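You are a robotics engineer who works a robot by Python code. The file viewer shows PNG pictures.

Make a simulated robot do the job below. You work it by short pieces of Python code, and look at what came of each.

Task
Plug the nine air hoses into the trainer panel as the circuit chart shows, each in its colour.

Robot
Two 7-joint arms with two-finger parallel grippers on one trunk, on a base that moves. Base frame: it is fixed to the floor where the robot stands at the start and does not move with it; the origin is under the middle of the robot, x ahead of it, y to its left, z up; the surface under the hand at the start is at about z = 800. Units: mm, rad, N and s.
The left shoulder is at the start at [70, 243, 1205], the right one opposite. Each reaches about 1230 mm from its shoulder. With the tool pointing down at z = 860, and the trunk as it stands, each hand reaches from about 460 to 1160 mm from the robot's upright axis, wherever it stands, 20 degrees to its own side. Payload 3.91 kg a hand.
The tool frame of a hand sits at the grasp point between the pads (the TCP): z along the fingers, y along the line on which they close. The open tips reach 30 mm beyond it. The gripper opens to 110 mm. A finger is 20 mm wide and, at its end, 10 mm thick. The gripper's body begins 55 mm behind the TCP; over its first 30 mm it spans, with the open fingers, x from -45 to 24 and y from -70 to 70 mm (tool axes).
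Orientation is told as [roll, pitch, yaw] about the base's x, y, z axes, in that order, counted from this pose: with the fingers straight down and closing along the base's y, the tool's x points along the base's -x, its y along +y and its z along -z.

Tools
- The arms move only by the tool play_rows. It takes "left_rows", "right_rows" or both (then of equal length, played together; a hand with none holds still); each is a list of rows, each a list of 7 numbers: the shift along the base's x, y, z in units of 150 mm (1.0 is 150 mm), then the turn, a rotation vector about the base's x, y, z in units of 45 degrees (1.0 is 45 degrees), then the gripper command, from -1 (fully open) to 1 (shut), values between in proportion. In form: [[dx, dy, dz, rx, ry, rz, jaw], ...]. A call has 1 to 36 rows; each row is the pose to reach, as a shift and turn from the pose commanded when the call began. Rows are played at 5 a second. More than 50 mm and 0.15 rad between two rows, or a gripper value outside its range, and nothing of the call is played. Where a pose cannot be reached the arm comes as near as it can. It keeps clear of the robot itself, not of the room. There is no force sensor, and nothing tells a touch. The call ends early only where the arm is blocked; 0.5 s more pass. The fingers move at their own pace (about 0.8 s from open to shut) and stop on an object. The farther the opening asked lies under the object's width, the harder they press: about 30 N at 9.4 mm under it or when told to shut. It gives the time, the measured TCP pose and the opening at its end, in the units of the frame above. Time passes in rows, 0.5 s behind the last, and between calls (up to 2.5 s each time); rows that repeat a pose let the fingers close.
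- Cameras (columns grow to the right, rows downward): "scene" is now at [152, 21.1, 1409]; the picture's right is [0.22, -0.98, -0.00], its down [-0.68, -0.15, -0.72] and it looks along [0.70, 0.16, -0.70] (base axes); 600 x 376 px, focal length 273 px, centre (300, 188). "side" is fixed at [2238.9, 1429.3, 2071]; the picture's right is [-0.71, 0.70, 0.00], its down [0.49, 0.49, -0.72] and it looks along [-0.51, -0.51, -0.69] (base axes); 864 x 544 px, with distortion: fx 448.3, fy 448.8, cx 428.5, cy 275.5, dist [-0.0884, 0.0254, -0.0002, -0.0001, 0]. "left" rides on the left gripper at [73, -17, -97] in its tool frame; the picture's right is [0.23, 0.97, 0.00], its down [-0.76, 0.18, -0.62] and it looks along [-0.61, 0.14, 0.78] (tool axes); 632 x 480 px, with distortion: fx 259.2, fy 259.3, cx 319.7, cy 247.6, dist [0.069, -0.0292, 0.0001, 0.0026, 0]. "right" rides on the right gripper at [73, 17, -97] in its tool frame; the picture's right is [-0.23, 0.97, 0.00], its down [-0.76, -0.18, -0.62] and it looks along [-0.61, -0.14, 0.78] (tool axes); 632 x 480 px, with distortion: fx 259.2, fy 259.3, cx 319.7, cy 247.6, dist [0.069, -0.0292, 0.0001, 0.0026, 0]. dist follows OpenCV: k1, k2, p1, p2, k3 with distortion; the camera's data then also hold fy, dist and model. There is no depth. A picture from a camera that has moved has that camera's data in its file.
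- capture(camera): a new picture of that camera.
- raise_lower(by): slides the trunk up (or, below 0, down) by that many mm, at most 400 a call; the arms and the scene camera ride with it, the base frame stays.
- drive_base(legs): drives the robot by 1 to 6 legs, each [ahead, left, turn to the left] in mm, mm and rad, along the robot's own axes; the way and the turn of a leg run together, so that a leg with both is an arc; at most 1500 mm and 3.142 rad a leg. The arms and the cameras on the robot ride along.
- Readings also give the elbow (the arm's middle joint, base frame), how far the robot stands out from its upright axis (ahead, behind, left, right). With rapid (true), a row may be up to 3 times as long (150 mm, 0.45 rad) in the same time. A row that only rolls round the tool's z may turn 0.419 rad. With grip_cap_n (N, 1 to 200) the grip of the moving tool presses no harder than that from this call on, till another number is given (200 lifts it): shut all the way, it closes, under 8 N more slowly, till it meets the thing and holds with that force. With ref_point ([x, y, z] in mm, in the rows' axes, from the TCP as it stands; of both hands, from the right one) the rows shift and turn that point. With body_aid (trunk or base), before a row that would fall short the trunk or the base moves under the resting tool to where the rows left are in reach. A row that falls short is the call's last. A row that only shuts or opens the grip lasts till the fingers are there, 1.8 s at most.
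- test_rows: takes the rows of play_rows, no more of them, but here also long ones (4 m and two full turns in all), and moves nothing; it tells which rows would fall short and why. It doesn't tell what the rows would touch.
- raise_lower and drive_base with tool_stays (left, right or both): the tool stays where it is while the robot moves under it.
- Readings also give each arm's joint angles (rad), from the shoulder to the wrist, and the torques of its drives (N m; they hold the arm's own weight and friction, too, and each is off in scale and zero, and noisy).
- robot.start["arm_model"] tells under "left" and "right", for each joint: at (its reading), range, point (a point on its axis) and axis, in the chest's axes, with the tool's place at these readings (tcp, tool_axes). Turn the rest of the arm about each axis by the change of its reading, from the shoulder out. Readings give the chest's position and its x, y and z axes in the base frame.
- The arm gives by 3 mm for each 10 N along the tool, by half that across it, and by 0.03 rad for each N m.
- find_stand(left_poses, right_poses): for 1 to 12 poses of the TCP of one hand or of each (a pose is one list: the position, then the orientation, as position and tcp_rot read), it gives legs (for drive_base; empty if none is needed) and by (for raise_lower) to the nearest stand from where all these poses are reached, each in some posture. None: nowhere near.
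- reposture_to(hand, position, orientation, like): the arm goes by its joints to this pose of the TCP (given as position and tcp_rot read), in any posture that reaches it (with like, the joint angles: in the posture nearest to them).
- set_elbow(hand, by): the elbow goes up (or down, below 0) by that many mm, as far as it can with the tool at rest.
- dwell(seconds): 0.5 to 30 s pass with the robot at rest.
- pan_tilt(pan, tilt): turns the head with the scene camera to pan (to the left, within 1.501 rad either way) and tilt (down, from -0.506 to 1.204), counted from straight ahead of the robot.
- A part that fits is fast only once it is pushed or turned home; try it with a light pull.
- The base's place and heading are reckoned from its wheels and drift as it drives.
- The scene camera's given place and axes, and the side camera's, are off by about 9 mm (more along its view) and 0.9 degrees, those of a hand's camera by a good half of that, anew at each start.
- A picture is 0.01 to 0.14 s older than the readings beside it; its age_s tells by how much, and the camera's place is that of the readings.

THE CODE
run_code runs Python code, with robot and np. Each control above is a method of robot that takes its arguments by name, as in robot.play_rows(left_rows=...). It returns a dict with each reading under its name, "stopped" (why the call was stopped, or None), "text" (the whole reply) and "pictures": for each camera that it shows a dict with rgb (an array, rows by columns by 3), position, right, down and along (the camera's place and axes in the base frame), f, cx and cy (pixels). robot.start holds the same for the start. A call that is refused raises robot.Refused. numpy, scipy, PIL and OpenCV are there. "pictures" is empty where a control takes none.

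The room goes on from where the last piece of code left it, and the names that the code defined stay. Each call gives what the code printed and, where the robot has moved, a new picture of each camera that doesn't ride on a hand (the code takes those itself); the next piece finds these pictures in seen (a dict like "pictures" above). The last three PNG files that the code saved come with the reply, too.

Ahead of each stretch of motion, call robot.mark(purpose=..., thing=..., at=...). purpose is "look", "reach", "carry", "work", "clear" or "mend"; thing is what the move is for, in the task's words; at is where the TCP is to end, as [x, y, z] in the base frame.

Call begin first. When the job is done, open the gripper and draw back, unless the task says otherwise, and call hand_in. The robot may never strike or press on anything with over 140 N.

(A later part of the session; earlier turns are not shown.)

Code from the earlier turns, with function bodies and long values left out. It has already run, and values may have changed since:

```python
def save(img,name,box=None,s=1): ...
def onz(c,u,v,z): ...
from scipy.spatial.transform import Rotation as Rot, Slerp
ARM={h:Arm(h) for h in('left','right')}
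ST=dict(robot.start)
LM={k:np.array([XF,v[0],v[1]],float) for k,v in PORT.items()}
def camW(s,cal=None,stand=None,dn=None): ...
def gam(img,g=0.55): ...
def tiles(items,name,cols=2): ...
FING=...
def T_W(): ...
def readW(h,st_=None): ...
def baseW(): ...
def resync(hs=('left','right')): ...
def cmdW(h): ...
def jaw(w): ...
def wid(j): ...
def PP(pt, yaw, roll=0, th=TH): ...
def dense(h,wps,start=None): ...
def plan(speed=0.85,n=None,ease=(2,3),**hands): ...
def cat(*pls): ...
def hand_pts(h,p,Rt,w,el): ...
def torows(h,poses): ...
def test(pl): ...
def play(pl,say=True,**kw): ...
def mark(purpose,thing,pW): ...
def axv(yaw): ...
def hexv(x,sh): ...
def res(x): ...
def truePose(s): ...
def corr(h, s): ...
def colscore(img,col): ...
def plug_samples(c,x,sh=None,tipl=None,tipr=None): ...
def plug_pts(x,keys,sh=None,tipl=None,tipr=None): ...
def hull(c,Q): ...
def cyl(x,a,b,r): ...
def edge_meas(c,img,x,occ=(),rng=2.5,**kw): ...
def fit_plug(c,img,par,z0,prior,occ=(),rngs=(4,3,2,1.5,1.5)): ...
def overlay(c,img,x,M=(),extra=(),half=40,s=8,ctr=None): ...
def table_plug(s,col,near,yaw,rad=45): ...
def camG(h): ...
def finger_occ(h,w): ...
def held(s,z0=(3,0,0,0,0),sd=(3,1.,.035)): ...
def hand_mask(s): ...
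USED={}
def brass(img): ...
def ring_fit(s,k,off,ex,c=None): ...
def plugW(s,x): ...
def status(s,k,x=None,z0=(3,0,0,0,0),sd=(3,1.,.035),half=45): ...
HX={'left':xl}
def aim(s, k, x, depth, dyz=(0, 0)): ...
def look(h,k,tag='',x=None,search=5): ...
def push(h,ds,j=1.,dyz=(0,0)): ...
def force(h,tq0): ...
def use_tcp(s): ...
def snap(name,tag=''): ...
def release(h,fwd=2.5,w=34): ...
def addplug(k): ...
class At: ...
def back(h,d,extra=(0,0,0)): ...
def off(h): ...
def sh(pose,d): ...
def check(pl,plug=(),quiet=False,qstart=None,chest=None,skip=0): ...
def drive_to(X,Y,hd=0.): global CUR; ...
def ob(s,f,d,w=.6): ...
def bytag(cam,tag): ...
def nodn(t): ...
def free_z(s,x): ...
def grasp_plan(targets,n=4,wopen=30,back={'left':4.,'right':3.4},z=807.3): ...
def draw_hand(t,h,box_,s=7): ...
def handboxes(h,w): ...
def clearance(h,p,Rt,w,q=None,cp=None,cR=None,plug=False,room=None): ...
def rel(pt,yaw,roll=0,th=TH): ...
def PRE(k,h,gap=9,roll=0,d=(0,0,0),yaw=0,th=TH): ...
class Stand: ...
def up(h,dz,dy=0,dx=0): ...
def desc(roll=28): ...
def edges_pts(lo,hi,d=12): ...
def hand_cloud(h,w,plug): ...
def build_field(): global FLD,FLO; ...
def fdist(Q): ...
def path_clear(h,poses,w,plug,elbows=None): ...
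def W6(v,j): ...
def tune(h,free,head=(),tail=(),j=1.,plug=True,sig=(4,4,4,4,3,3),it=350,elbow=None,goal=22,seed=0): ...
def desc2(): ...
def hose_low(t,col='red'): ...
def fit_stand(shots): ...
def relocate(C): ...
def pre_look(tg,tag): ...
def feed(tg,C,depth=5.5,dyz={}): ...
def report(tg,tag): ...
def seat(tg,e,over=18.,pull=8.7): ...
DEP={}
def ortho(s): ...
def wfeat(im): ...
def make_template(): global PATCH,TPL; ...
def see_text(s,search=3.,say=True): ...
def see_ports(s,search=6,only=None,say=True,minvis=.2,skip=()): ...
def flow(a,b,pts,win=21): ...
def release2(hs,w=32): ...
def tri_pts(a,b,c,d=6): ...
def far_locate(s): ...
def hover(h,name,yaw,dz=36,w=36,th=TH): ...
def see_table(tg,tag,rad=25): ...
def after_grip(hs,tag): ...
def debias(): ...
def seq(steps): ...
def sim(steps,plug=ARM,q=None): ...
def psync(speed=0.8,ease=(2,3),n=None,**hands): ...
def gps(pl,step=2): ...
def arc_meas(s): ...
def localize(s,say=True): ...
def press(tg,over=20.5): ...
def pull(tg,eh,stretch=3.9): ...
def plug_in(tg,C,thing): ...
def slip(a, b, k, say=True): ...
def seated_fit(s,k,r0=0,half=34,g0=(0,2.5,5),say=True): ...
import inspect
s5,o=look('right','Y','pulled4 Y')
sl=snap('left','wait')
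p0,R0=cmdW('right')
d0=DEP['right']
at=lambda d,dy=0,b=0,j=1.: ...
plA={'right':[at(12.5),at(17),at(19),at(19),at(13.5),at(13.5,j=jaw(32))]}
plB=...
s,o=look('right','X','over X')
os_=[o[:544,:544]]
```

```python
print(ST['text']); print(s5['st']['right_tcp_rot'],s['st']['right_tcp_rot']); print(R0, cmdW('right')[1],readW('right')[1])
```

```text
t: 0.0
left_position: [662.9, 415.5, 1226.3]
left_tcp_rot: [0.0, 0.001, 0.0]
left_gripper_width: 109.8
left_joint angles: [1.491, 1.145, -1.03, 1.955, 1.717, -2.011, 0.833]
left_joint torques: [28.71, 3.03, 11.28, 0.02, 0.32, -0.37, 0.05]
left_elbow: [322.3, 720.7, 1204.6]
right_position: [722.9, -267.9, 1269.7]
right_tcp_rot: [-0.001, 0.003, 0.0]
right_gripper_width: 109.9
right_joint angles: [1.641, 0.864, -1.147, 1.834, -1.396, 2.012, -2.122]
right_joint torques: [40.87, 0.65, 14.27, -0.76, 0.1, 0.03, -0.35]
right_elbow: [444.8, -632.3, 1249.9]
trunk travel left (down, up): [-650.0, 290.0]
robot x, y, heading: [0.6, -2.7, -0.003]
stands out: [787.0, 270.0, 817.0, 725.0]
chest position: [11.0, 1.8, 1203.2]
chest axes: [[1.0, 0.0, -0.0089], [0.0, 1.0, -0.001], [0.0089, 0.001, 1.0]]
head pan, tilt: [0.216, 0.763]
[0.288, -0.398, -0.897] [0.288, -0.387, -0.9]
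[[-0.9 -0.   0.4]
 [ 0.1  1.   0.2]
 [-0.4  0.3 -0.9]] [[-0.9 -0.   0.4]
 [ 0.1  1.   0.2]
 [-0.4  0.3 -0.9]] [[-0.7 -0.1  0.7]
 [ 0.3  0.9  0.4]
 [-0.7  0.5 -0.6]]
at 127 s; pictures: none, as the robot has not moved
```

```python
pY,RY=p0.copy(),R0.copy();dY=d0
R0=np.diag([-1.,1,-1])
import dis,types
def gl(c):
    o={i.argval for i in dis.get_instructions(c) if i.opname=='LOAD_GLOBAL'}
    for k in c.co_consts:
        if isinstance(k,types.CodeType): o|=gl(k)
    return o
names=set()
for n,f in list(globals().items()):
    if isinstance(f,types.FunctionType) and n not in('at','gl'): names|=gl(f.__code__)
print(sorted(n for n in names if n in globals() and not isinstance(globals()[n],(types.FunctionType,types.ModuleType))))
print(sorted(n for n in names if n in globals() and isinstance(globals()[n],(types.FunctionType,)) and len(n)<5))
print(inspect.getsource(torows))
print(readW('right')[0]-cmdW('right')[0],Rot.from_matrix(readW('right')[1]@cmdW('right')[1].T).as_rotvec()*1000)
s,o=look('right','X','over X')
os_=[o[:544,:544]]
for k,r in[('X',15),('Y',15),('Z',0)]:
    try: os_.append(seated_fit(s,k,r))
    except Exception as ex: print(k,'fail',ex)
save(np.hstack(os_),'b.png',None,.8)
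```

```text
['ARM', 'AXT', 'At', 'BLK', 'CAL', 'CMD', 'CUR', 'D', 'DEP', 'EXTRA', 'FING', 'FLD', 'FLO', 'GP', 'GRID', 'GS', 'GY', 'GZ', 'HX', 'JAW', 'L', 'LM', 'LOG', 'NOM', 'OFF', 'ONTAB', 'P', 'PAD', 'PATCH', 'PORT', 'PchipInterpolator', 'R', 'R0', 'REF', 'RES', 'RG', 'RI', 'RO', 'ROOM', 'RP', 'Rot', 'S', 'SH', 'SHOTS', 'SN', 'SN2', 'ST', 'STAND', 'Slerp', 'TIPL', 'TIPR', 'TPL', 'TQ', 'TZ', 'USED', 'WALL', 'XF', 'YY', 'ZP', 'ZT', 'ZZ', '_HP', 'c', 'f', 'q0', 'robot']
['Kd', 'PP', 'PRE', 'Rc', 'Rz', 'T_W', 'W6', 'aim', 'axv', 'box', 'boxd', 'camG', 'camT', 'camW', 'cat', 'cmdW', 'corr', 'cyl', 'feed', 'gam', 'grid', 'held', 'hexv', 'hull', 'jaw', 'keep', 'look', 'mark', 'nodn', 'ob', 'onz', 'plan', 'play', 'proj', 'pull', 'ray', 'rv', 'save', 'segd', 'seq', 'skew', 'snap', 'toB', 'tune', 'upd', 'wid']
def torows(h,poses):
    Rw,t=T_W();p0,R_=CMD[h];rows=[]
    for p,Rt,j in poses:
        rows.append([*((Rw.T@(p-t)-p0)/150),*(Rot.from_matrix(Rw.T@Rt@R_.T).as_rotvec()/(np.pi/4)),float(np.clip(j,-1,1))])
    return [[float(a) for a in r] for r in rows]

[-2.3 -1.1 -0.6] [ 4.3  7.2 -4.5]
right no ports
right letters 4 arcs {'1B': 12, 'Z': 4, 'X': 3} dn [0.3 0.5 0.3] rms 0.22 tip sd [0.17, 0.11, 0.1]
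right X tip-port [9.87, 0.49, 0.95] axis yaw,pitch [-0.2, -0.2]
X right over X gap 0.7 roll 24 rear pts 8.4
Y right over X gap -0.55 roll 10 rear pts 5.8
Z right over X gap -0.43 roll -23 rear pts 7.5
at 127 s; pictures: b.png
```

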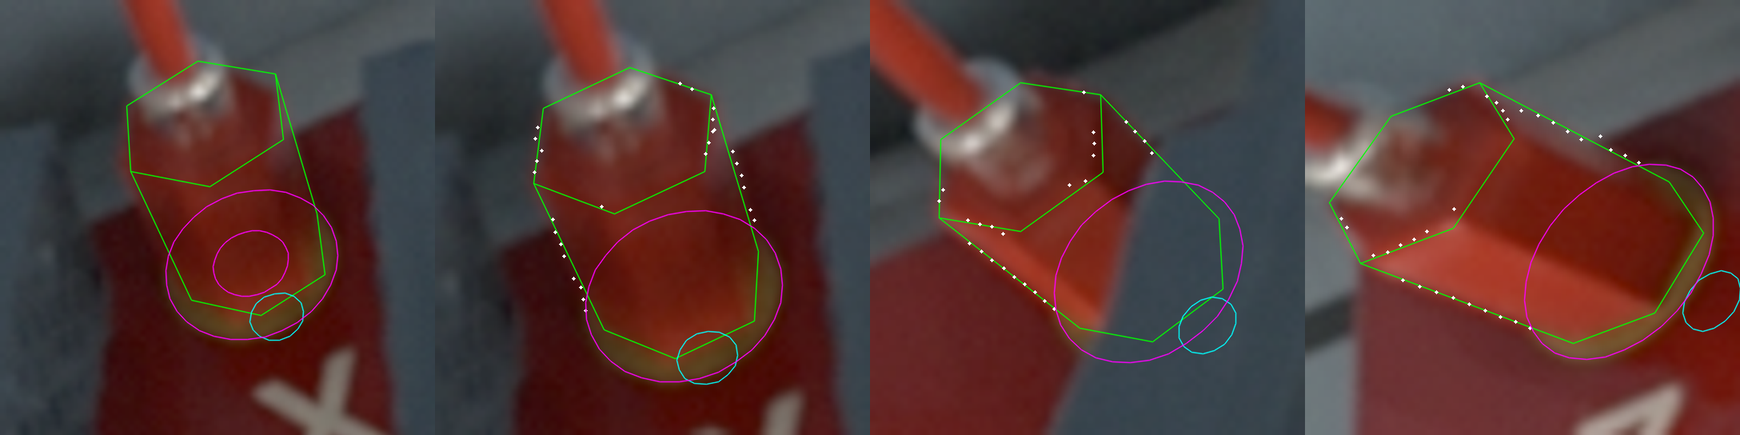

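```python
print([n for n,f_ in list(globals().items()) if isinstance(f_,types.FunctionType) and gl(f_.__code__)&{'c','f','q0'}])
def line(h):
    p_,R_=cmdW(h);return lambda d,j=1.,dy=0,dz=0:(p_+[d,dy,dz],R_,j)
ln=line('right')
plA={'right':[ln(.5,jaw(28),-.4,-.5),ln(.5,1.,-.4,-.5),ln(4,1.,-.4,-.5),ln(8,1.,-.4,-.5),ln(8,1.,-.4,-.5),ln(2.5,1.,-.4,-.5),ln(2.5,jaw(32),-.4,-.5)]}
J=jaw(32)
steps=[lambda:plA,
 lambda:plan(right=[(*back('right',30),J),W6([735,590,905,0,17,25],J),W6([715,480,950,-15,20,25],J),W6([660,420,1020,-40,5,22],J)],ease=(2,0)),
 lambda:psync(right=[W6([560,380,1040,-65,0,20],J),W6([430,385,960,-85,0,22],jaw(36)),hover('right','bluR',-90)],
              left=[W6([716,660,1030,32,0,25],1.),W6([720,590,965,10,0,25],1.),(*PRE('2P','left',9),1.)],ease=(0,3))]
pls=sim(steps,plug=('left',));gps(pls[2],1)
```

```text
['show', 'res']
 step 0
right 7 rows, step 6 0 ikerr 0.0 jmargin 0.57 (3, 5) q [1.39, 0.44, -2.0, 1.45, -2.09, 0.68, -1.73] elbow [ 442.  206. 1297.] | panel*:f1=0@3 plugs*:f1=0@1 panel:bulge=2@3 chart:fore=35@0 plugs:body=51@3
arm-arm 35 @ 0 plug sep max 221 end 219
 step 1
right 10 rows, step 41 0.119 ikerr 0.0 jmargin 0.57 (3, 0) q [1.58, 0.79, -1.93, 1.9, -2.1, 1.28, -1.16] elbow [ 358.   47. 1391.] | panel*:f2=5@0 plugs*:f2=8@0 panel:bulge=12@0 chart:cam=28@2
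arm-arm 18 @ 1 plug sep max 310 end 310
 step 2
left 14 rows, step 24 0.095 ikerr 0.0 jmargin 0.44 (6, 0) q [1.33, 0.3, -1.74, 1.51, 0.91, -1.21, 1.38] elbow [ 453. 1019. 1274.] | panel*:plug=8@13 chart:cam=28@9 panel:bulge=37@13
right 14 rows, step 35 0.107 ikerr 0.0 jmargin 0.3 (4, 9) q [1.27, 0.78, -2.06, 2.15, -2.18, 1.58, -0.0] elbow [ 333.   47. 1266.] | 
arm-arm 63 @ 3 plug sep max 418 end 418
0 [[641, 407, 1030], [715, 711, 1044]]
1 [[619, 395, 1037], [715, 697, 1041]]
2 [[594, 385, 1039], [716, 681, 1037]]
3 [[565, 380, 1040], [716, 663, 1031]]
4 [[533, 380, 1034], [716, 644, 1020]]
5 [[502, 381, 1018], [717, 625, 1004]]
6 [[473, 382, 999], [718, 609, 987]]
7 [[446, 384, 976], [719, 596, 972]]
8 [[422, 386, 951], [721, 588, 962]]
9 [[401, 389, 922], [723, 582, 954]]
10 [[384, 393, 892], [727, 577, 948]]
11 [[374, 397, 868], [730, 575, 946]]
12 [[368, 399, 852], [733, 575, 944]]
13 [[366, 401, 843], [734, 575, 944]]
at 127 s; pictures: none, as the robot has not moved
```

```python
mark('mend','red air hose plug in SUPPLY X, press flush',plA['right'][3][0]);play(plA,say=False)
s,o=look('right','X','X pressed');o1=seated_fit(s,'X',15)
p1=plan(right=[(*back('right',30),J),W6([735,590,905,0,17,25],J),W6([715,480,950,-15,20,25],J),W6([670,430,1010,-35,6,22],J)],ease=(1,1))
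mark('clear','red air hose in SUPPLY X',p1['right'][-1][0]);play(p1,say=False)
p2=psync(right=[W6([560,380,1040,-65,0,20],J),W6([430,385,960,-85,0,22],jaw(36)),hover('right','bluR',-90)],
              left=[W6([716,660,1030,32,0,25],1.),W6([720,590,965,10,0,25],1.),(*PRE('2P','left',9),1.)],ease=(1,3))
mark('carry','red air hose to VALVE 2 P',p2['left'][-1][0]);play(p2)
tg={'left':'2P'};C=pre_look(tg,'pre 2P');save(o1,'c.png')
```

```text
right no ports
right letters 4 arcs {'1B': 5, 'Z': 5} dn [0.1 1.  0.3] rms 0.25 tip sd [0.18, 0.11, 0.12]
right X tip-port [12.09, -1.33, 1.2] axis yaw,pitch [-0.1, 0.0]
X right X pressed gap -0.14 roll 33 rear pts 6.7
right grip pt [364.3 399.8 843.2] read-cmd [-1.8 -1.1 -0.1] [ 6. -5.  2.] w 36.3 q [1.29, 0.789, -2.073, 2.175, -2.189, 1.578, 0.016] elbow [ 328.   44. 1269.]
left grip pt [731.9 573.7 944.1] read-cmd [-1.7 -0.9 -0.2] [ 2. -3.  1.] w 14.8 q [1.344, 0.312, -1.744, 1.538, 0.902, -1.218, 1.398] elbow [ 448. 1024. 1277.]
left ports: 3A(-1.2,2.1;n80) 2B(-0.5,1.8;n80) 2P(-0.1,1.6;n28) 1B(0.2,1.7;n80) 1A(0.6,1.5;n70)
left letters 13 arcs {'2A': 18, '1P': 28} dn [-0.2  0.  -1.3] rms 0.43 tip sd [0.07, 0.07, 0.06]
left 2P tip-port [-10.85, -0.76, -1.38] axis yaw,pitch [0.0, 0.1]
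at 137 s; pictures: scene, side, b.png, a.png, c.png
```

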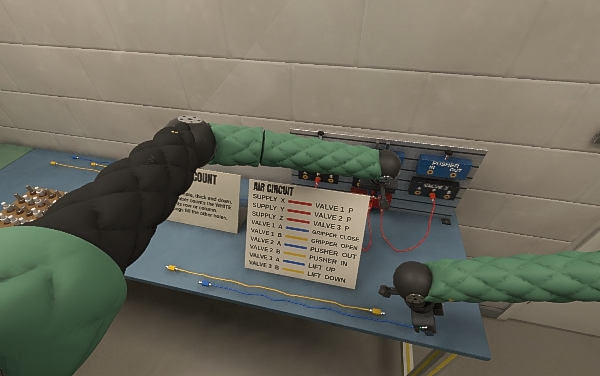

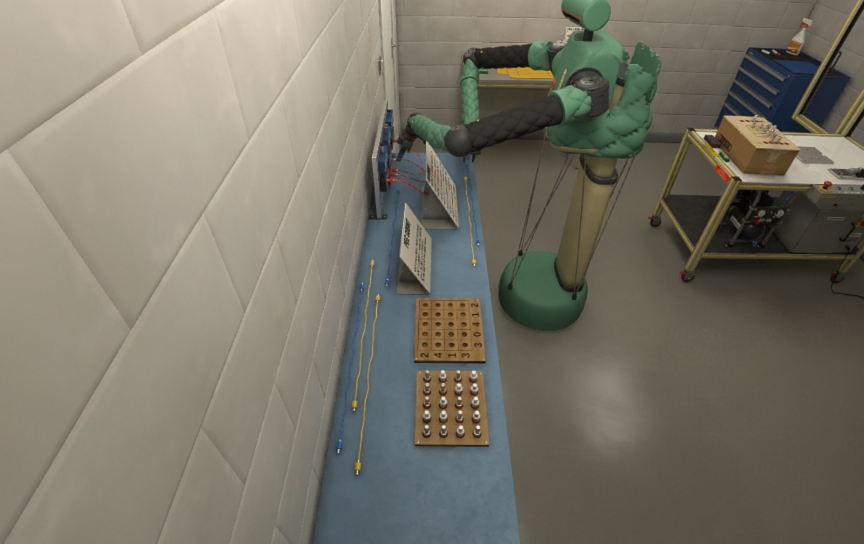

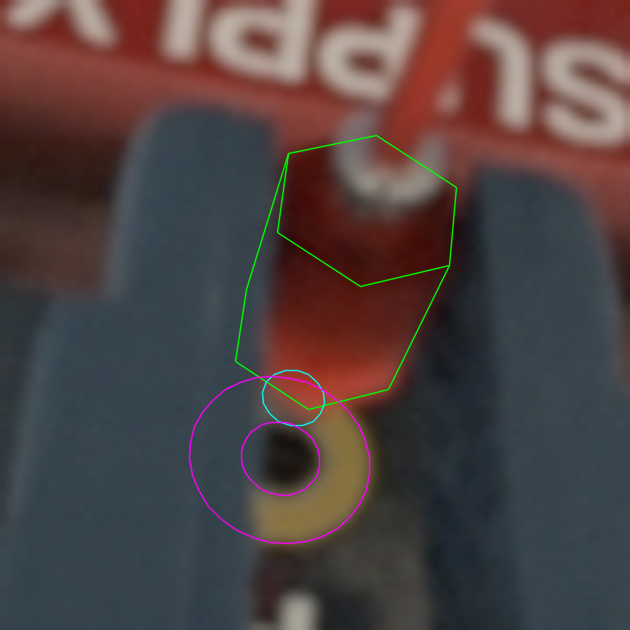

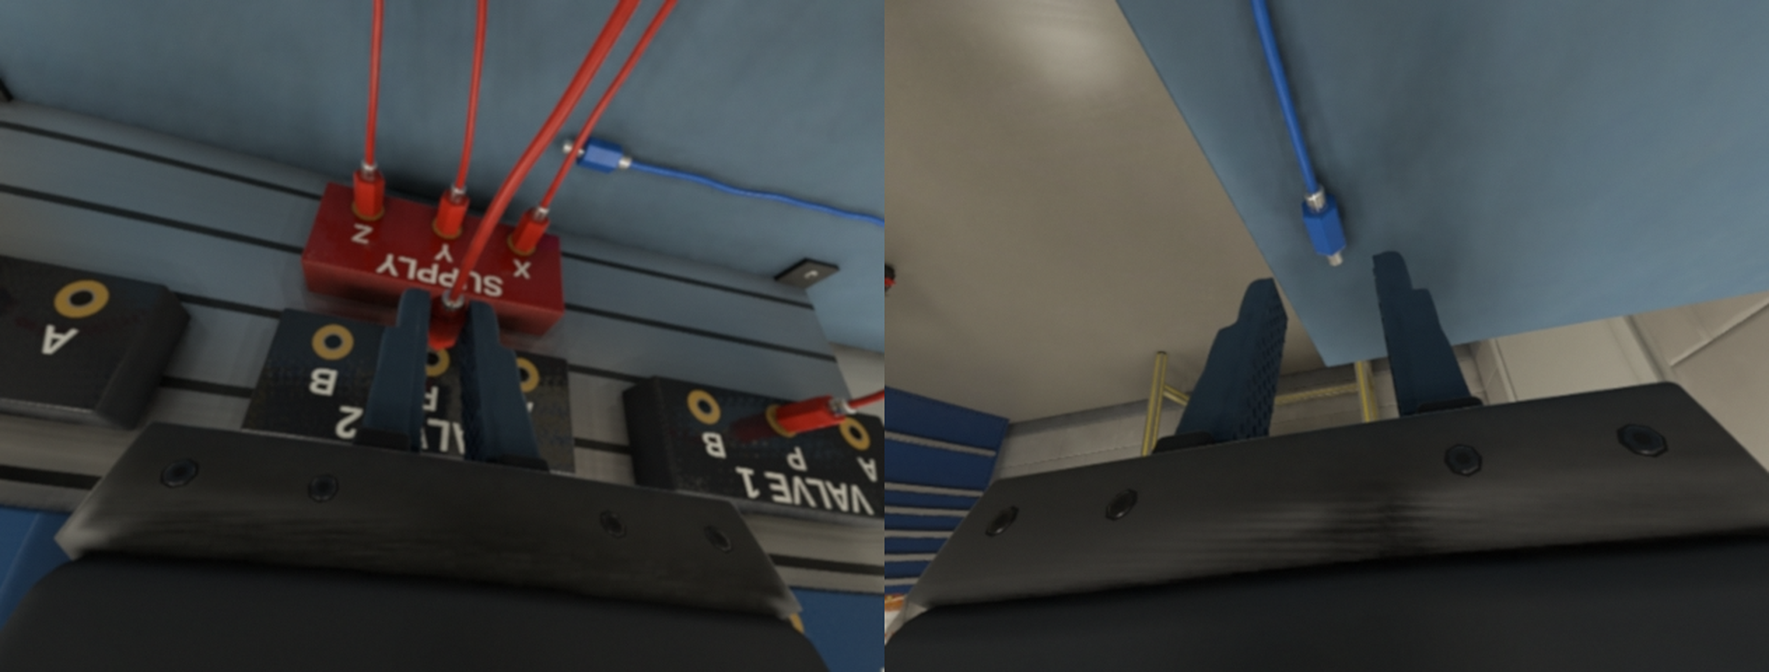

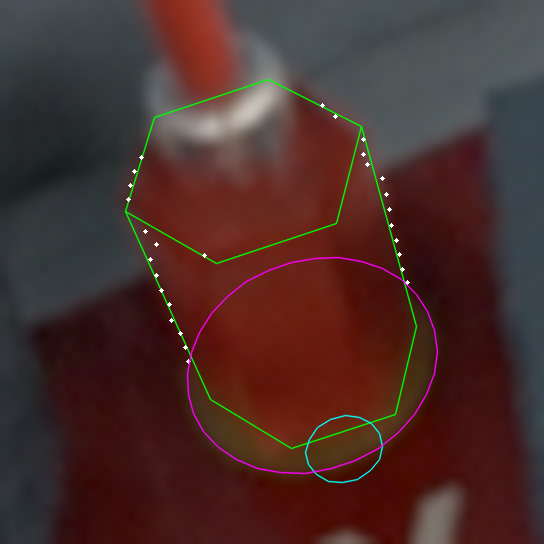

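```python
def plug_in(tg,C,thing,stretch=2.0):
    h=next(iter(tg));mark('work',thing,aim(C[h],tg[h],HX[h],12)[0])
    e=feed(tg,C)
    if min(v[0] for v in e.values())<2.0: print('TIP NOT IN');return e
    eh=press(tg)
    if min(v[0] for v in eh.values())<10.5: print('NOT HOME');return eh
    return pull(tg,eh,stretch)
def letgo(tg,w=32):
    o={}
    for h in tg:
        ln=line(h);d=DEP[h];o[h]=[ln(16.5-d),ln(13.3-d),ln(13.3-d,jaw(w))]
    return o
x,o=held(C['left'],z0=(5,.7,0,0,0),sd=(3,.5,.02));print(HX['left'])
for k,r in[('X',30),('Y',10),('Z',-22),('1P',20)]: seated_fit(C['left'],k,r)
if abs(x[0]-.6-HX['left'][0])<1.2 and abs(x[2]-.15-HX['left'][2])<.6: e=plug_in(tg,C,'red air hose into VALVE 2 P')
```

```text
left held: centre [5.19, 0.54, 1.2] yaw,pitch [0.  0.3] tip [28.19, 0.55, 1.31] n 25 rms 0.38
[ 5.4  0.4  0.7  0.  -0.   0. ]
X left pre 2P gap -0.18 roll 42 rear pts 8.5
Y left pre 2P gap 0.12 roll 21 rear pts 10.4
Z left pre 2P gap 0.07 roll -35 rear pts 7.5
1P left pre 2P gap 2.8 roll 23 rear pts 8.2
left ports: 3A(0.7,-0.9;n80) 2B(0.3,-0.9;n80) 2A(0.1,-0.8;n54) 1B(-0.1,-0.6;n80)
left letters 15 arcs {'UP': 19, '2P': 13, '1P': 28} dn [-0.1 -0.2  0.5] rms 0.32 tip sd [0.06, 0.06, 0.04]
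left 2P tip-port [5.18, 0.11, -0.47] axis yaw,pitch [0.2, -0.2]
   commanded depth 5.5 F [ 5.6 -1.8 -0.4] w 14.8
left ports: UP(-0.4,0.3;n39) 3A(-1.2,0.0;n80) 2B(-0.8,0.0;n80) 2A(-0.6,0.0;n74) 1B(-0.8,0.1;n80)
left letters 14 arcs {'1P': 28} dn [0.2 0.2 0.2] rms 0.48 tip sd [0.05, 0.06, 0.04]
left 2P tip-port [13.68, 0.16, -0.66] axis yaw,pitch [-0.0, -0.9]
   commanded depth 20.5 F [21.6 -1.9  0. ] w 14.8
left ports: UP(-1.5,1.0;n39) 3A(-1.0,-0.8;n80) 2B(-0.7,-0.2;n80) 2A(-0.6,0.2;n74) 1B(-0.7,0.7;n77)
left letters 13 arcs {'1P': 29} dn [-0.   0.2 -0.1] rms 0.43 tip sd [0.05, 0.06, 0.04]
left 2P tip-port [13.68, 0.17, -0.56] axis yaw,pitch [-0.0, 0.0]
   commanded depth 11.3 F [-1.1  1.1  0.4] w 14.8
  ==> left 2P home 13.68 after pull 13.68 stretch 2.38
at 141 s; pictures: scene, side, b.png
```

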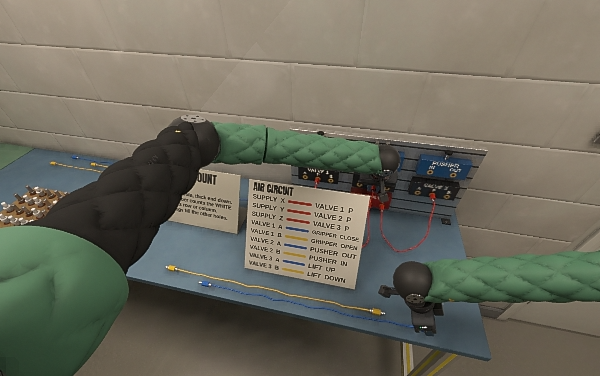

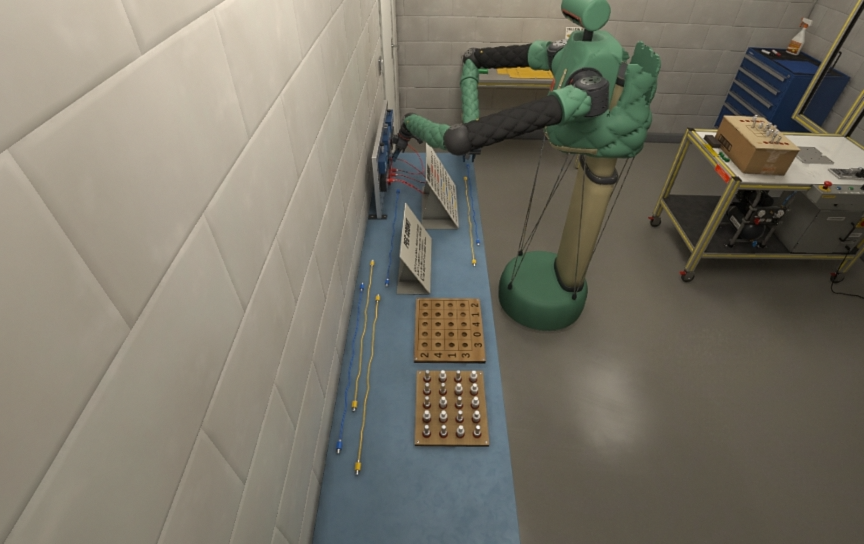

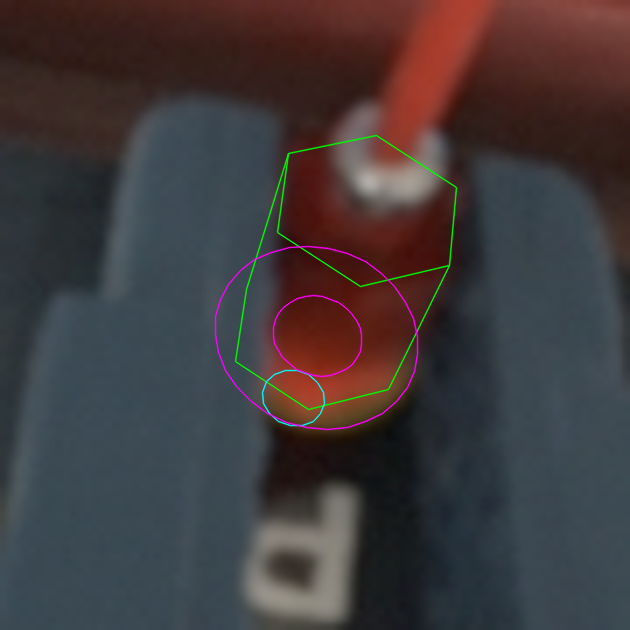

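```python
HOME={'left':13.68}
def plug_in(tg,C,thing,stretch=2.0):
    h=next(iter(tg));mark('work',thing,aim(C[h],tg[h],HX[h],12)[0])
    e=feed(tg,C)
    if min(v[0] for v in e.values())<2.0: print('TIP NOT IN');return e
    eh=press(tg)
    for h in tg: HOME[h]=float(np.clip(eh[h][0],11.3,14.5))
    if min(v[0] for v in eh.values())<10.5: print('NOT HOME');return eh
    return pull(tg,eh,stretch)
def letgo(tg,w=32):
    o={}
    for h in tg:
        ln=line(h);d=HOME[h]-DEP[h];o[h]=[ln(d+4),ln(d+1.2),ln(d+1.2,jaw(w))]
    return o
USED['2P']='red';addplug('2P');build_field()
steps=[lambda:letgo(tg),
 lambda:plan(left=[(*back('left',32),J),W6([722,590,1000,10,0,25],J),W6([712,680,1075,38,0,22],J),W6([680,810,1140,68,0,16],J),W6([560,960,1135,86,0,18],J),W6([410,1045,1000,90,0,22],jaw(36)),hover('left','bluL',90)],ease=(1,3))]
pls=sim(steps,plug=());gps(pls[1],2)
```

```text
step 0
left 3 rows, step 6 0 ikerr 0.0 jmargin 0.69 (2, 0) q [1.34, 0.29, -1.73, 1.45, 0.94, -1.18, 1.33] elbow [ 456. 1009. 1275.] | panel*:f1=0@0 plugs*:f2=0@0 panel:bulge=9@0 chart:cam=44@1
arm-arm 198 @ 1 plug sep max 444 end 442
 step 1
left 28 rows, step 40 0.116 ikerr 0.0 jmargin 0.18 (6, 16) q [1.02, 1.14, -1.76, 2.16, 0.79, -1.56, 2.78] elbow [ 156. 1363. 1260.] | panel*:f1=9@0 plugs*:f2=11@0 panel:bulge=19@0 chart:cam=29@1
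arm-arm 170 @ 2 plug sep max 669 end 652
0 [[752, 575, 964]]
2 [[722, 591, 1001]]
4 [[717, 629, 1038]]
6 [[713, 676, 1072]]
8 [[704, 725, 1106]]
10 [[689, 782, 1135]]
12 [[658, 853, 1140]]
14 [[607, 916, 1138]]
16 [[548, 969, 1133]]
18 [[489, 1008, 1096]]
20 [[438, 1035, 1042]]
22 [[397, 1047, 975]]
24 [[369, 1052, 901]]
26 [[359, 1053, 853]]
at 141 s; pictures: none, as the robot has not moved
```

```python
mark('clear','red air hose in VALVE 2 P',pls[0]['left'][-1][0]);play(pls[0],say=False)
s,o=look('left','2P','released 2P');o1=seated_fit(s,'2P',0);seated_fit(s,'1P',20)
mark('reach','blue air hose',pls[1]['left'][-1][0]);play(pls[1])
C,X=see_table({'left':('blu',LM['bluL'],90),'right':('blu',LM['bluR'],-90)},'hover blu1');save(o1,'c.png')
```

```text
left ports: UP(1.6,2.8;n43) 3A(-2.4,1.7;n74) 2B(-1.3,1.3;n80) 2A(-0.4,1.1;n33) 1B(0.6,1.2;n73)
left letters 12 arcs {'2P': 3, '1P': 29} dn [ 0.5  0.5 -0.8] rms 0.47 tip sd [0.05, 0.05, 0.05]
left 2P tip-port [15.89, 0.5, 0.13] axis yaw,pitch [-0.1, -0.2]
2P left released 2P gap 1.52 roll -8 rear pts 5.7
1P left released 2P gap 2.34 roll 22 rear pts 5.5
left grip pt [ 357.2 1052.9  843.2] read-cmd [-1.   0.  -0.1] [-1. -2.  4.] w 35.3 q [1.023, 1.138, -1.759, 2.178, 0.782, -1.576, 2.791] elbow [ 146. 1365. 1259.]
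left blu plug at [ 357.9 1057.3  808. ] yaw 90.6 roll 3 n 58 rms 0.34
right blu plug at [365.7 396.6 808. ] yaw -90.0 roll -4 n 63 rms 0.41
at 148 s; pictures: scene, side, a.png, b.png, c.png
```

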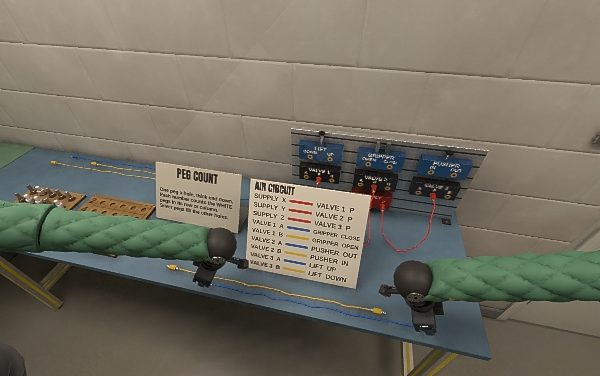

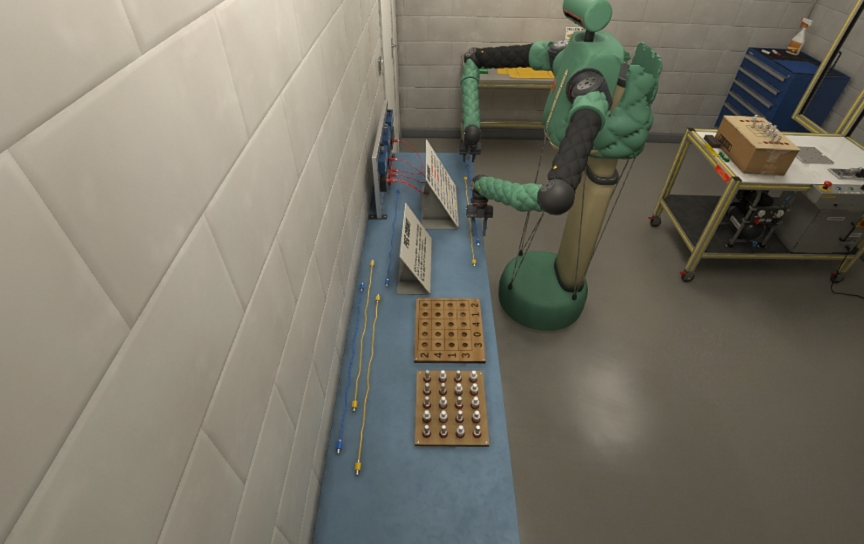

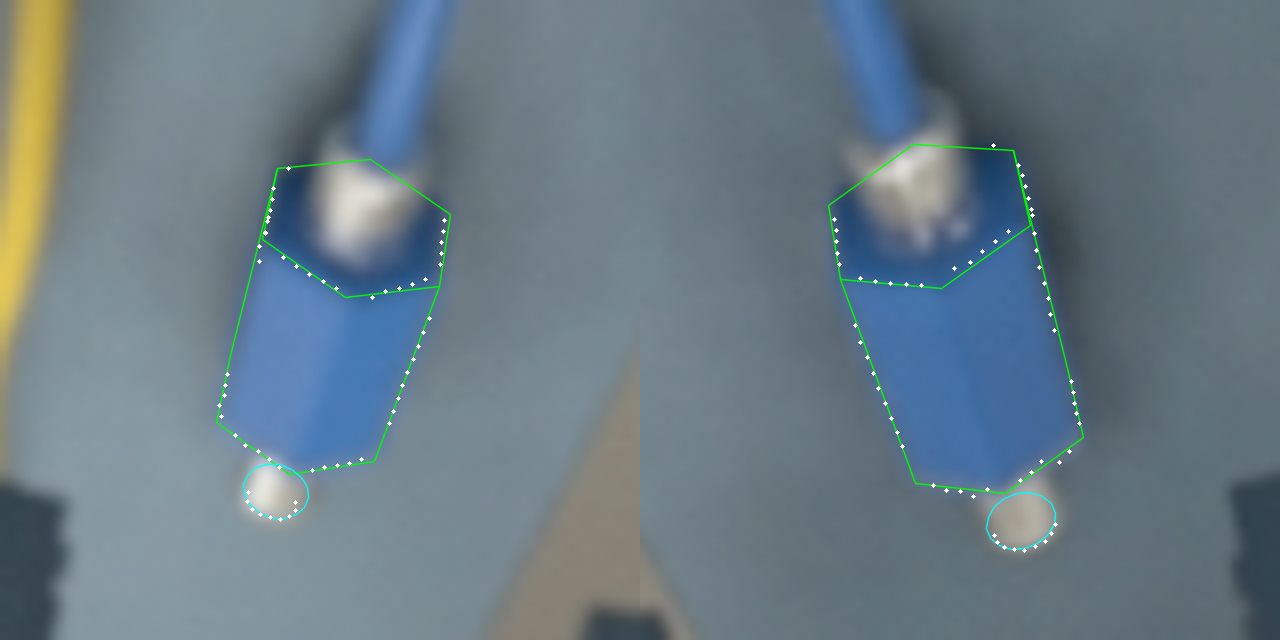

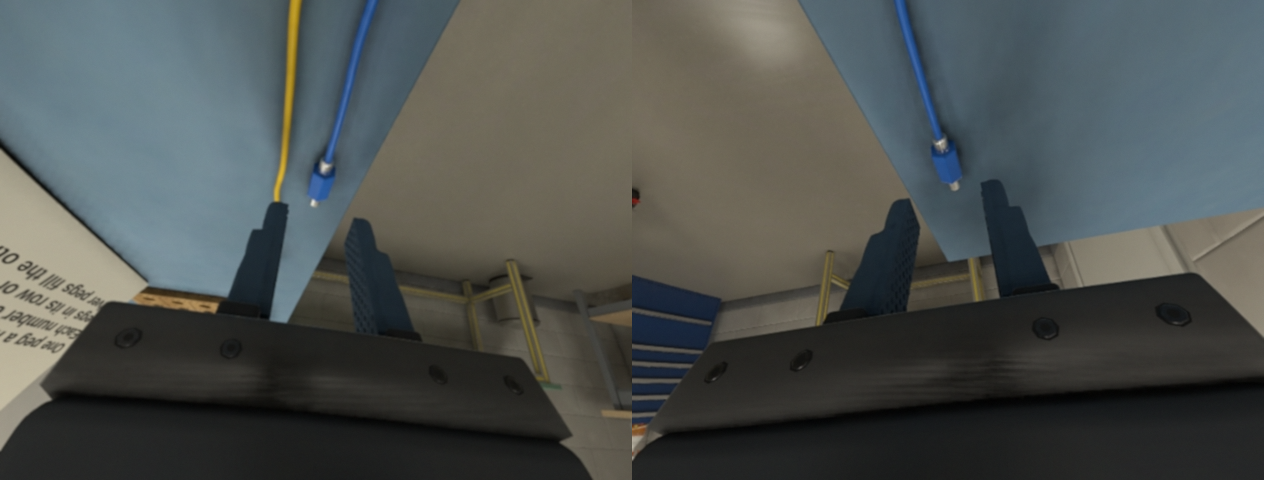

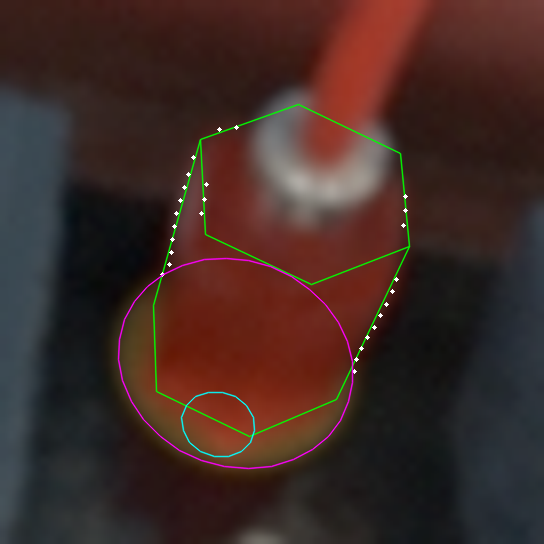

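```python
def hose_pts(s,col,z=804,thr=1.2):
    c_=camW(s);m=colscore(s['rgb'],col)>thr;v,u=np.nonzero(m);return np.array([onz(c_,a,b,z) for a,b in zip(u,v)])
Q=hose_pts(C['left'],'yel')
for y in range(1020,1090,10):
    m=abs(Q[:,1]-y)<3
    if m.any(): print(y,np.percentile(Q[m,0],[3,50,97]).round(1))
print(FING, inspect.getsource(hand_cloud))
```

```text
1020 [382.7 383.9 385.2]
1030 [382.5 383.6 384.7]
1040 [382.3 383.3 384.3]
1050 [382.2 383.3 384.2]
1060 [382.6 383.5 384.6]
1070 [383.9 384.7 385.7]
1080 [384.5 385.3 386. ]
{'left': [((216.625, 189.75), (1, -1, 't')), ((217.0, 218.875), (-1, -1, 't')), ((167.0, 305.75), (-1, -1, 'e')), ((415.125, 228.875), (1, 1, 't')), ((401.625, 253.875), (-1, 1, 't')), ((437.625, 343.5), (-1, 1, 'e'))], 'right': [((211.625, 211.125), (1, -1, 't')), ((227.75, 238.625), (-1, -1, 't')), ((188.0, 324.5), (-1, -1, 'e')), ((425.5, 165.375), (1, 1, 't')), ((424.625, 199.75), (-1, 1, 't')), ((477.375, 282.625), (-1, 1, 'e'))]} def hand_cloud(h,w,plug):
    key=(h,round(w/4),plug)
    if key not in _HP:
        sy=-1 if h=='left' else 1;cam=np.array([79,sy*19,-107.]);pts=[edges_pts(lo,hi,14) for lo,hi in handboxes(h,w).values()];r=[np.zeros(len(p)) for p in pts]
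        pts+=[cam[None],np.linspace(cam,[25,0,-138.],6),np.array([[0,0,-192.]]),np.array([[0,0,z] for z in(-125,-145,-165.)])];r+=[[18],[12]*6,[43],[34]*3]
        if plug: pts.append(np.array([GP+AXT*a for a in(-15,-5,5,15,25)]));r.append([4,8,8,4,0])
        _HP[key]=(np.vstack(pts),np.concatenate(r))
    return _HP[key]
at 148 s; pictures: none, as the robot has not moved
```

```python
XL=X['left'].copy();XL[0]-=1.0
G6=lambda v:W6(v,1.)
def carry_2A():
    return psync(left=[(*up('left',45,-8),1.),G6([400,900,1080,80,0,22]),G6([560,760,1150,65,0,20]),G6([690,655,1125,50,0,22]),G6([716,635,1020,32,6,25]),G6([722,626,962,10,13,25]),(*PRE('2A','left',9,15),1.)],
                 right=[(*up('right',45,8),1.),G6([410,370,1060,-80,0,22]),G6([570,310,1120,-55,0,22]),G6([680,305,1100,-32,0,24]),G6([712,325,1062,-14,0,25]),G6([724,336,1044,-4,0,25]),(*PRE('OUT','right',9),1.)])
steps=[lambda:grasp_plan({'left':(XL,C['left']),'right':(X['right'],C['right'])},wopen=23,back={'left':4,'right':4.5}),carry_2A]
pls=sim(steps);gps(pls[1],2)
```

```text
step 0
left 6 rows, step 14 0.003 ikerr 0.0 jmargin 0.21 (7, 3) q [0.99, 1.1, -1.78, 2.1, 0.76, -1.53, 2.79] elbow [ 160. 1355. 1242.] | 
right 6 rows, step 14 0.002 ikerr 0.0 jmargin 0.38 (4, 0) q [1.25, 0.75, -2.09, 2.08, -2.2, 1.54, -0.01] elbow [ 333.   59. 1252.] | 
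arm-arm 340 @ 0 plug sep max 653 end 653
 step 1
left 31 rows, step 37 0.111 ikerr 0.0 jmargin 0.08 (6, 11) q [1.39, 0.28, -1.83, 1.48, 0.91, -1.38, 1.32] elbow [ 455. 1007. 1297.] | panel*:plug=9@30 chart:cam=14@29 plugs*:g2=18@30 panel:bulge=33@25
right 31 rows, step 34 0.11 ikerr 0.0 jmargin 0.18 (4, 9) q [1.62, 0.89, -1.96, 1.74, -2.0, 0.97, -2.09] elbow [ 312.    8. 1406.] | panel*:plug=5@30 panel:bulge=39@30
arm-arm 108 @ 21 plug sep max 649 end 297
0 [[358, 1052, 819], [367, 403, 819]]
2 [[359, 1037, 877], [368, 407, 876]]
4 [[365, 1006, 943], [375, 400, 937]]
6 [[376, 967, 1003], [385, 390, 992]]
8 [[391, 922, 1059], [401, 377, 1042]]
10 [[420, 872, 1101], [431, 358, 1078]]
12 [[471, 828, 1129], [483, 335, 1102]]
14 [[528, 785, 1147], [539, 316, 1117]]
16 [[584, 740, 1149], [591, 309, 1119]]
18 [[641, 694, 1142], [637, 306, 1113]]
20 [[691, 654, 1124], [681, 305, 1099]]
22 [[710, 640, 1061], [703, 317, 1075]]
24 [[718, 633, 1005], [715, 328, 1057]]
26 [[720, 628, 974], [720, 334, 1048]]
28 [[727, 624, 952], [730, 338, 1041]]
30 [[734, 623, 944], [737, 340, 1039]]
at 148 s; pictures: none, as the robot has not moved
```

```python
for rl,th1,rl1 in[(22,30,0),(28,30,-10),(22,22,-12),(22,22,12)]:
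    def carry_2A():
        return psync(left=[(*up('left',45,-8),1.),G6([400,900,1080,80,rl1,th1]),G6([560,760,1150,65,rl1,th1]),G6([690,655,1125,50,0,22]),G6([716,635,1020,32,8,25]),G6([722,626,962,10,rl-3,25]),(*PRE('2A','left',9,rl),1.)],
                 right=[(*up('right',45,8),1.),G6([425,360,1050,-80,0,22]),G6([570,310,1120,-55,0,22]),G6([680,305,1100,-32,0,24]),G6([712,325,1062,-14,0,25]),G6([724,336,1044,-4,0,25]),(*PRE('OUT','right',9),1.)])
    print(rl,th1,rl1);pls=sim([steps[0],carry_2A,lambda:{'left':[(*PRE('2A','left',-12,rl),jaw(30))],'right':[(*PRE('OUT','right',-12),jaw(30))]}])
```

```text
22 30 0
 step 0
left 6 rows, step 14 0.003 ikerr 0.0 jmargin 0.21 (7, 3) q [0.99, 1.1, -1.78, 2.1, 0.76, -1.53, 2.79] elbow [ 160. 1355. 1242.] | 
right 6 rows, step 14 0.002 ikerr 0.0 jmargin 0.38 (4, 0) q [1.25, 0.75, -2.09, 2.08, -2.2, 1.54, -0.01] elbow [ 333.   59. 1252.] | 
arm-arm 340 @ 0 plug sep max 653 end 653
 step 1
left 32 rows, step 36 0.108 ikerr 0.0 jmargin 0.0 (6, 11) q [1.43, 0.22, -1.91, 1.45, 0.94, -1.44, 1.31] elbow [ 464.  978. 1315.] | panel*:plug=9@31 plugs*:g2=16@31 chart:cam=22@31 panel:bulge=30@25 plugs:body=57@31
right 32 rows, step 32 0.108 ikerr 0.0 jmargin 0.21 (4, 8) q [1.62, 0.89, -1.96, 1.74, -2.0, 0.97, -2.09] elbow [ 312.    8. 1407.] | panel*:plug=5@31 panel:bulge=39@31
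arm-arm 99 @ 28 plug sep max 649 end 298
 step 2
left 1 rows, step 21 0.0 ikerr 0.0 jmargin 0.59 (6, 0) q [1.43, 0.21, -1.9, 1.39, 0.95, -1.42, 1.27] elbow [ 465.  969. 1314.] | panel*:plug=0@0 plugs*:g2=3@0 panel:bulge=16@0 chart:cam=37@0 plugs:body=48@0
right 1 rows, step 21 0.0 ikerr 0.0 jmargin 0.61 (3, 0) q [1.62, 0.86, -1.96, 1.69, -1.97, 0.96, -2.12] elbow [ 323.   18. 1406.] | panel*:plug=-2@0 panel:bulge=19@0
arm-arm 104 @ 0 plug sep max 298 end 298
28 30 -10
 step 0
left 6 rows, step 14 0.003 ikerr 0.0 jmargin 0.21 (7, 3) q [0.99, 1.1, -1.78, 2.1, 0.76, -1.53, 2.79] elbow [ 160. 1355. 1242.] | 
right 6 rows, step 14 0.002 ikerr 0.0 jmargin 0.38 (4, 0) q [1.25, 0.75, -2.09, 2.08, -2.2, 1.54, -0.01] elbow [ 333.   59. 1252.] | 
arm-arm 340 @ 0 plug sep max 653 end 653
 step 1
left 32 rows, step 37 0.11 ikerr 0.0 jmargin 0.0 (6, 11) q [1.42, 0.19, -1.91, 1.41, 0.92, -1.53, 1.28] elbow [ 466.  958. 1309.] | panel*:plug=9@31 plugs*:g2=14@31 panel:bulge=28@25 chart:cam=29@31 plugs:body=53@31
right 32 rows, step 33 0.11 ikerr 0.0 jmargin 0.21 (4, 8) q [1.62, 0.89, -1.96, 1.74, -2.0, 0.97, -2.09] elbow [ 312.    8. 1407.] | panel*:plug=5@31 panel:bulge=39@31
arm-arm 80 @ 28 plug sep max 649 end 298
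 step 2
left 1 rows, step 21 0.0 ikerr 0.0 jmargin 0.5 (6, 0) q [1.42, 0.17, -1.91, 1.35, 0.92, -1.5, 1.24] elbow [ 467.  950. 1308.] | panel*:plug=0@0 plugs*:g2=1@0 panel:bulge=16@0 chart:cam=44@0 plugs:body=44@0
right 1 rows, step 21 0.0 ikerr 0.0 jmargin 0.61 (3, 0) q [1.62, 0.86, -1.96, 1.69, -1.97, 0.96, -2.12] elbow [ 323.   18. 1406.] | panel*:plug=-2@0 panel:bulge=19@0
arm-arm 87 @ 0 plug sep max 298 end 298
22 22 -12
 step 0
left 6 rows, step 14 0.003 ikerr 0.0 jmargin 0.21 (7, 3) q [0.99, 1.1, -1.78, 2.1, 0.76, -1.53, 2.79] elbow [ 160. 1355. 1242.] | 
right 6 rows, step 14 0.002 ikerr 0.0 jmargin 0.38 (4, 0) q [1.25, 0.75, -2.09, 2.08, -2.2, 1.54, -0.01] elbow [ 333.   59. 1252.] | 
arm-arm 340 @ 0 plug sep max 653 end 653
 step 1
left 32 rows, step 36 0.108 ikerr 0.0 jmargin 0.08 (4, 9) q [1.41, 0.23, -1.88, 1.45, 0.91, -1.46, 1.3] elbow [ 462.  981. 1304.] | panel*:plug=9@31 plugs*:g2=16@31 chart:cam=22@31 panel:bulge=30@25 plugs:body=57@31
right 32 rows, step 32 0.108 ikerr 0.0 jmargin 0.21 (4, 8) q [1.62, 0.89, -1.96, 1.74, -2.0, 0.97, -2.09] elbow [ 312.    8. 1407.] | panel*:plug=5@31 panel:bulge=39@31
arm-arm 99 @ 28 plug sep max 649 end 298
 step 2
left 1 rows, step 21 0.0 ikerr 0.0 jmargin 0.57 (6, 0) q [1.41, 0.21, -1.87, 1.39, 0.92, -1.44, 1.26] elbow [ 463.  972. 1304.] | panel*:plug=0@0 plugs*:g2=3@0 panel:bulge=16@0 chart:cam=37@0 plugs:body=48@0
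right 1 rows, step 21 0.0 ikerr 0.0 jmargin 0.61 (3, 0) q [1.62, 0.86, -1.96, 1.69, -1.97, 0.96, -2.12] elbow [ 323.   18. 1406.] | panel*:plug=-2@0 panel:bulge=19@0
arm-arm 104 @ 0 plug sep max 298 end 298
22 22 12
 step 0
left 6 rows, step 14 0.003 ikerr 0.0 jmargin 0.21 (7, 3) q [0.99, 1.1, -1.78, 2.1, 0.76, -1.53, 2.79] elbow [ 160. 1355. 1242.] | 
right 6 rows, step 14 0.002 ikerr 0.0 jmargin 0.38 (4, 0) q [1.25, 0.75, -2.09, 2.08, -2.2, 1.54, -0.01] elbow [ 333.   59. 1252.] | 
arm-arm 340 @ 0 plug sep max 653 end 653
 step 1
left 32 rows, step 36 0.108 ikerr 0.0 jmargin 0.0 (6, 11) q [1.42, 0.23, -1.89, 1.45, 0.92, -1.45, 1.3] elbow [ 463.  980. 1309.] | panel*:plug=9@31 plugs*:g2=16@31 chart:cam=22@31 panel:bulge=30@25 plugs:body=57@31
right 32 rows, step 32 0.108 ikerr 0.0 jmargin 0.21 (4, 8) q [1.62, 0.89, -1.96, 1.74, -2.0, 0.97, -2.09] elbow [ 312.    8. 1407.] | panel*:plug=5@31 panel:bulge=39@31
arm-arm 99 @ 28 plug sep max 649 end 298
 step 2
left 1 rows, step 21 0.0 ikerr 0.0 jmargin 0.58 (6, 0) q [1.42, 0.21, -1.88, 1.39, 0.93, -1.43, 1.27] elbow [ 464.  971. 1308.] | panel*:plug=0@0 plugs*:g2=3@0 panel:bulge=16@0 chart:cam=37@0 plugs:body=48@0
right 1 rows, step 21 0.0 ikerr 0.0 jmargin 0.61 (3, 0) q [1.62, 0.86, -1.96, 1.69, -1.97, 0.96, -2.12] elbow [ 323.   18. 1406.] | panel*:plug=-2@0 panel:bulge=19@0
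arm-arm 104 @ 0 plug sep max 298 end 298
at 148 s; pictures: none, as the robot has not moved
```

```python
pl=steps[0]();mark('reach','blue air hose',pl['left'][-1][0]);play(pl)
after_grip(ARM,'grip blu1');debias();print(HX)
def carry_2A():
    return psync(left=[(*up('left',45,-8),1.),G6([420,905,1070,80,-6,14]),G6([565,760,1150,65,-4,14]),G6([690,655,1125,50,0,20]),G6([716,635,1020,32,8,25]),G6([722,626,962,10,16,25]),(*PRE('2A','left',9,18),1.)],
             right=[(*up('right',45,8),1.),G6([425,360,1050,-80,0,22]),G6([570,310,1120,-55,0,22]),G6([680,305,1100,-32,0,24]),G6([712,325,1062,-14,0,25]),G6([724,336,1044,-4,0,25]),(*PRE('OUT','right',9),1.)])
pls=sim([carry_2A]);test(pls[0])
```

```text
right grip pt [365.9 398.5 808.2] read-cmd [-1.4 -1.6  0.9] [ 2. -0. -2.] w 14.7 q [1.246, 0.77, -2.084, 2.108, -2.215, 1.541, 0.003] elbow [ 326.   53. 1253.]
left grip pt [ 356.3 1052.2  807.1] read-cmd [-1.6 -1.2 -0.3] [ 4.  2. -3.] w 14.7 q [0.99, 1.103, -1.782, 2.121, 0.75, -1.543, 2.805] elbow [ 160. 1359. 1241.]
left held: centre [3.76, 0.42, 1.07] yaw,pitch [-0.3 -0.1] tip [26.76, 0.29, 1.02] n 34 rms 0.47
right held: centre [4.02, -0.46, 0.54] yaw,pitch [-0. -0.] tip [27.02, -0.47, 0.52] n 31 rms 0.53
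{'left': array([ 3.2,  0.4,  0.9,  0. , -0. ,  0. ]), 'right': array([ 4.3, -0.1,  0.3,  0. , -0. ,  0. ])}
 step 0
left 31 rows, step 36 0.11 ikerr 0.0 jmargin 0.15 (4, 8) q [1.41, 0.25, -1.87, 1.46, 0.93, -1.4, 1.31] elbow [ 460.  993. 1307.] | panel*:plug=6@30 plugs*:g2=17@30 chart:cam=18@28 panel:bulge=31@25 plugs:body=59@30
right 31 rows, step 33 0.11 ikerr 0.0 jmargin 0.21 (4, 8) q [1.62, 0.89, -1.96, 1.75, -2.0, 0.97, -2.09] elbow [ 311.    6. 1406.] | panel*:plug=8@30 panel:bulge=42@30
arm-arm 107 @ 26 plug sep max 649 end 298
every row is in reach
at 151 s; pictures: scene, side, held.png
```

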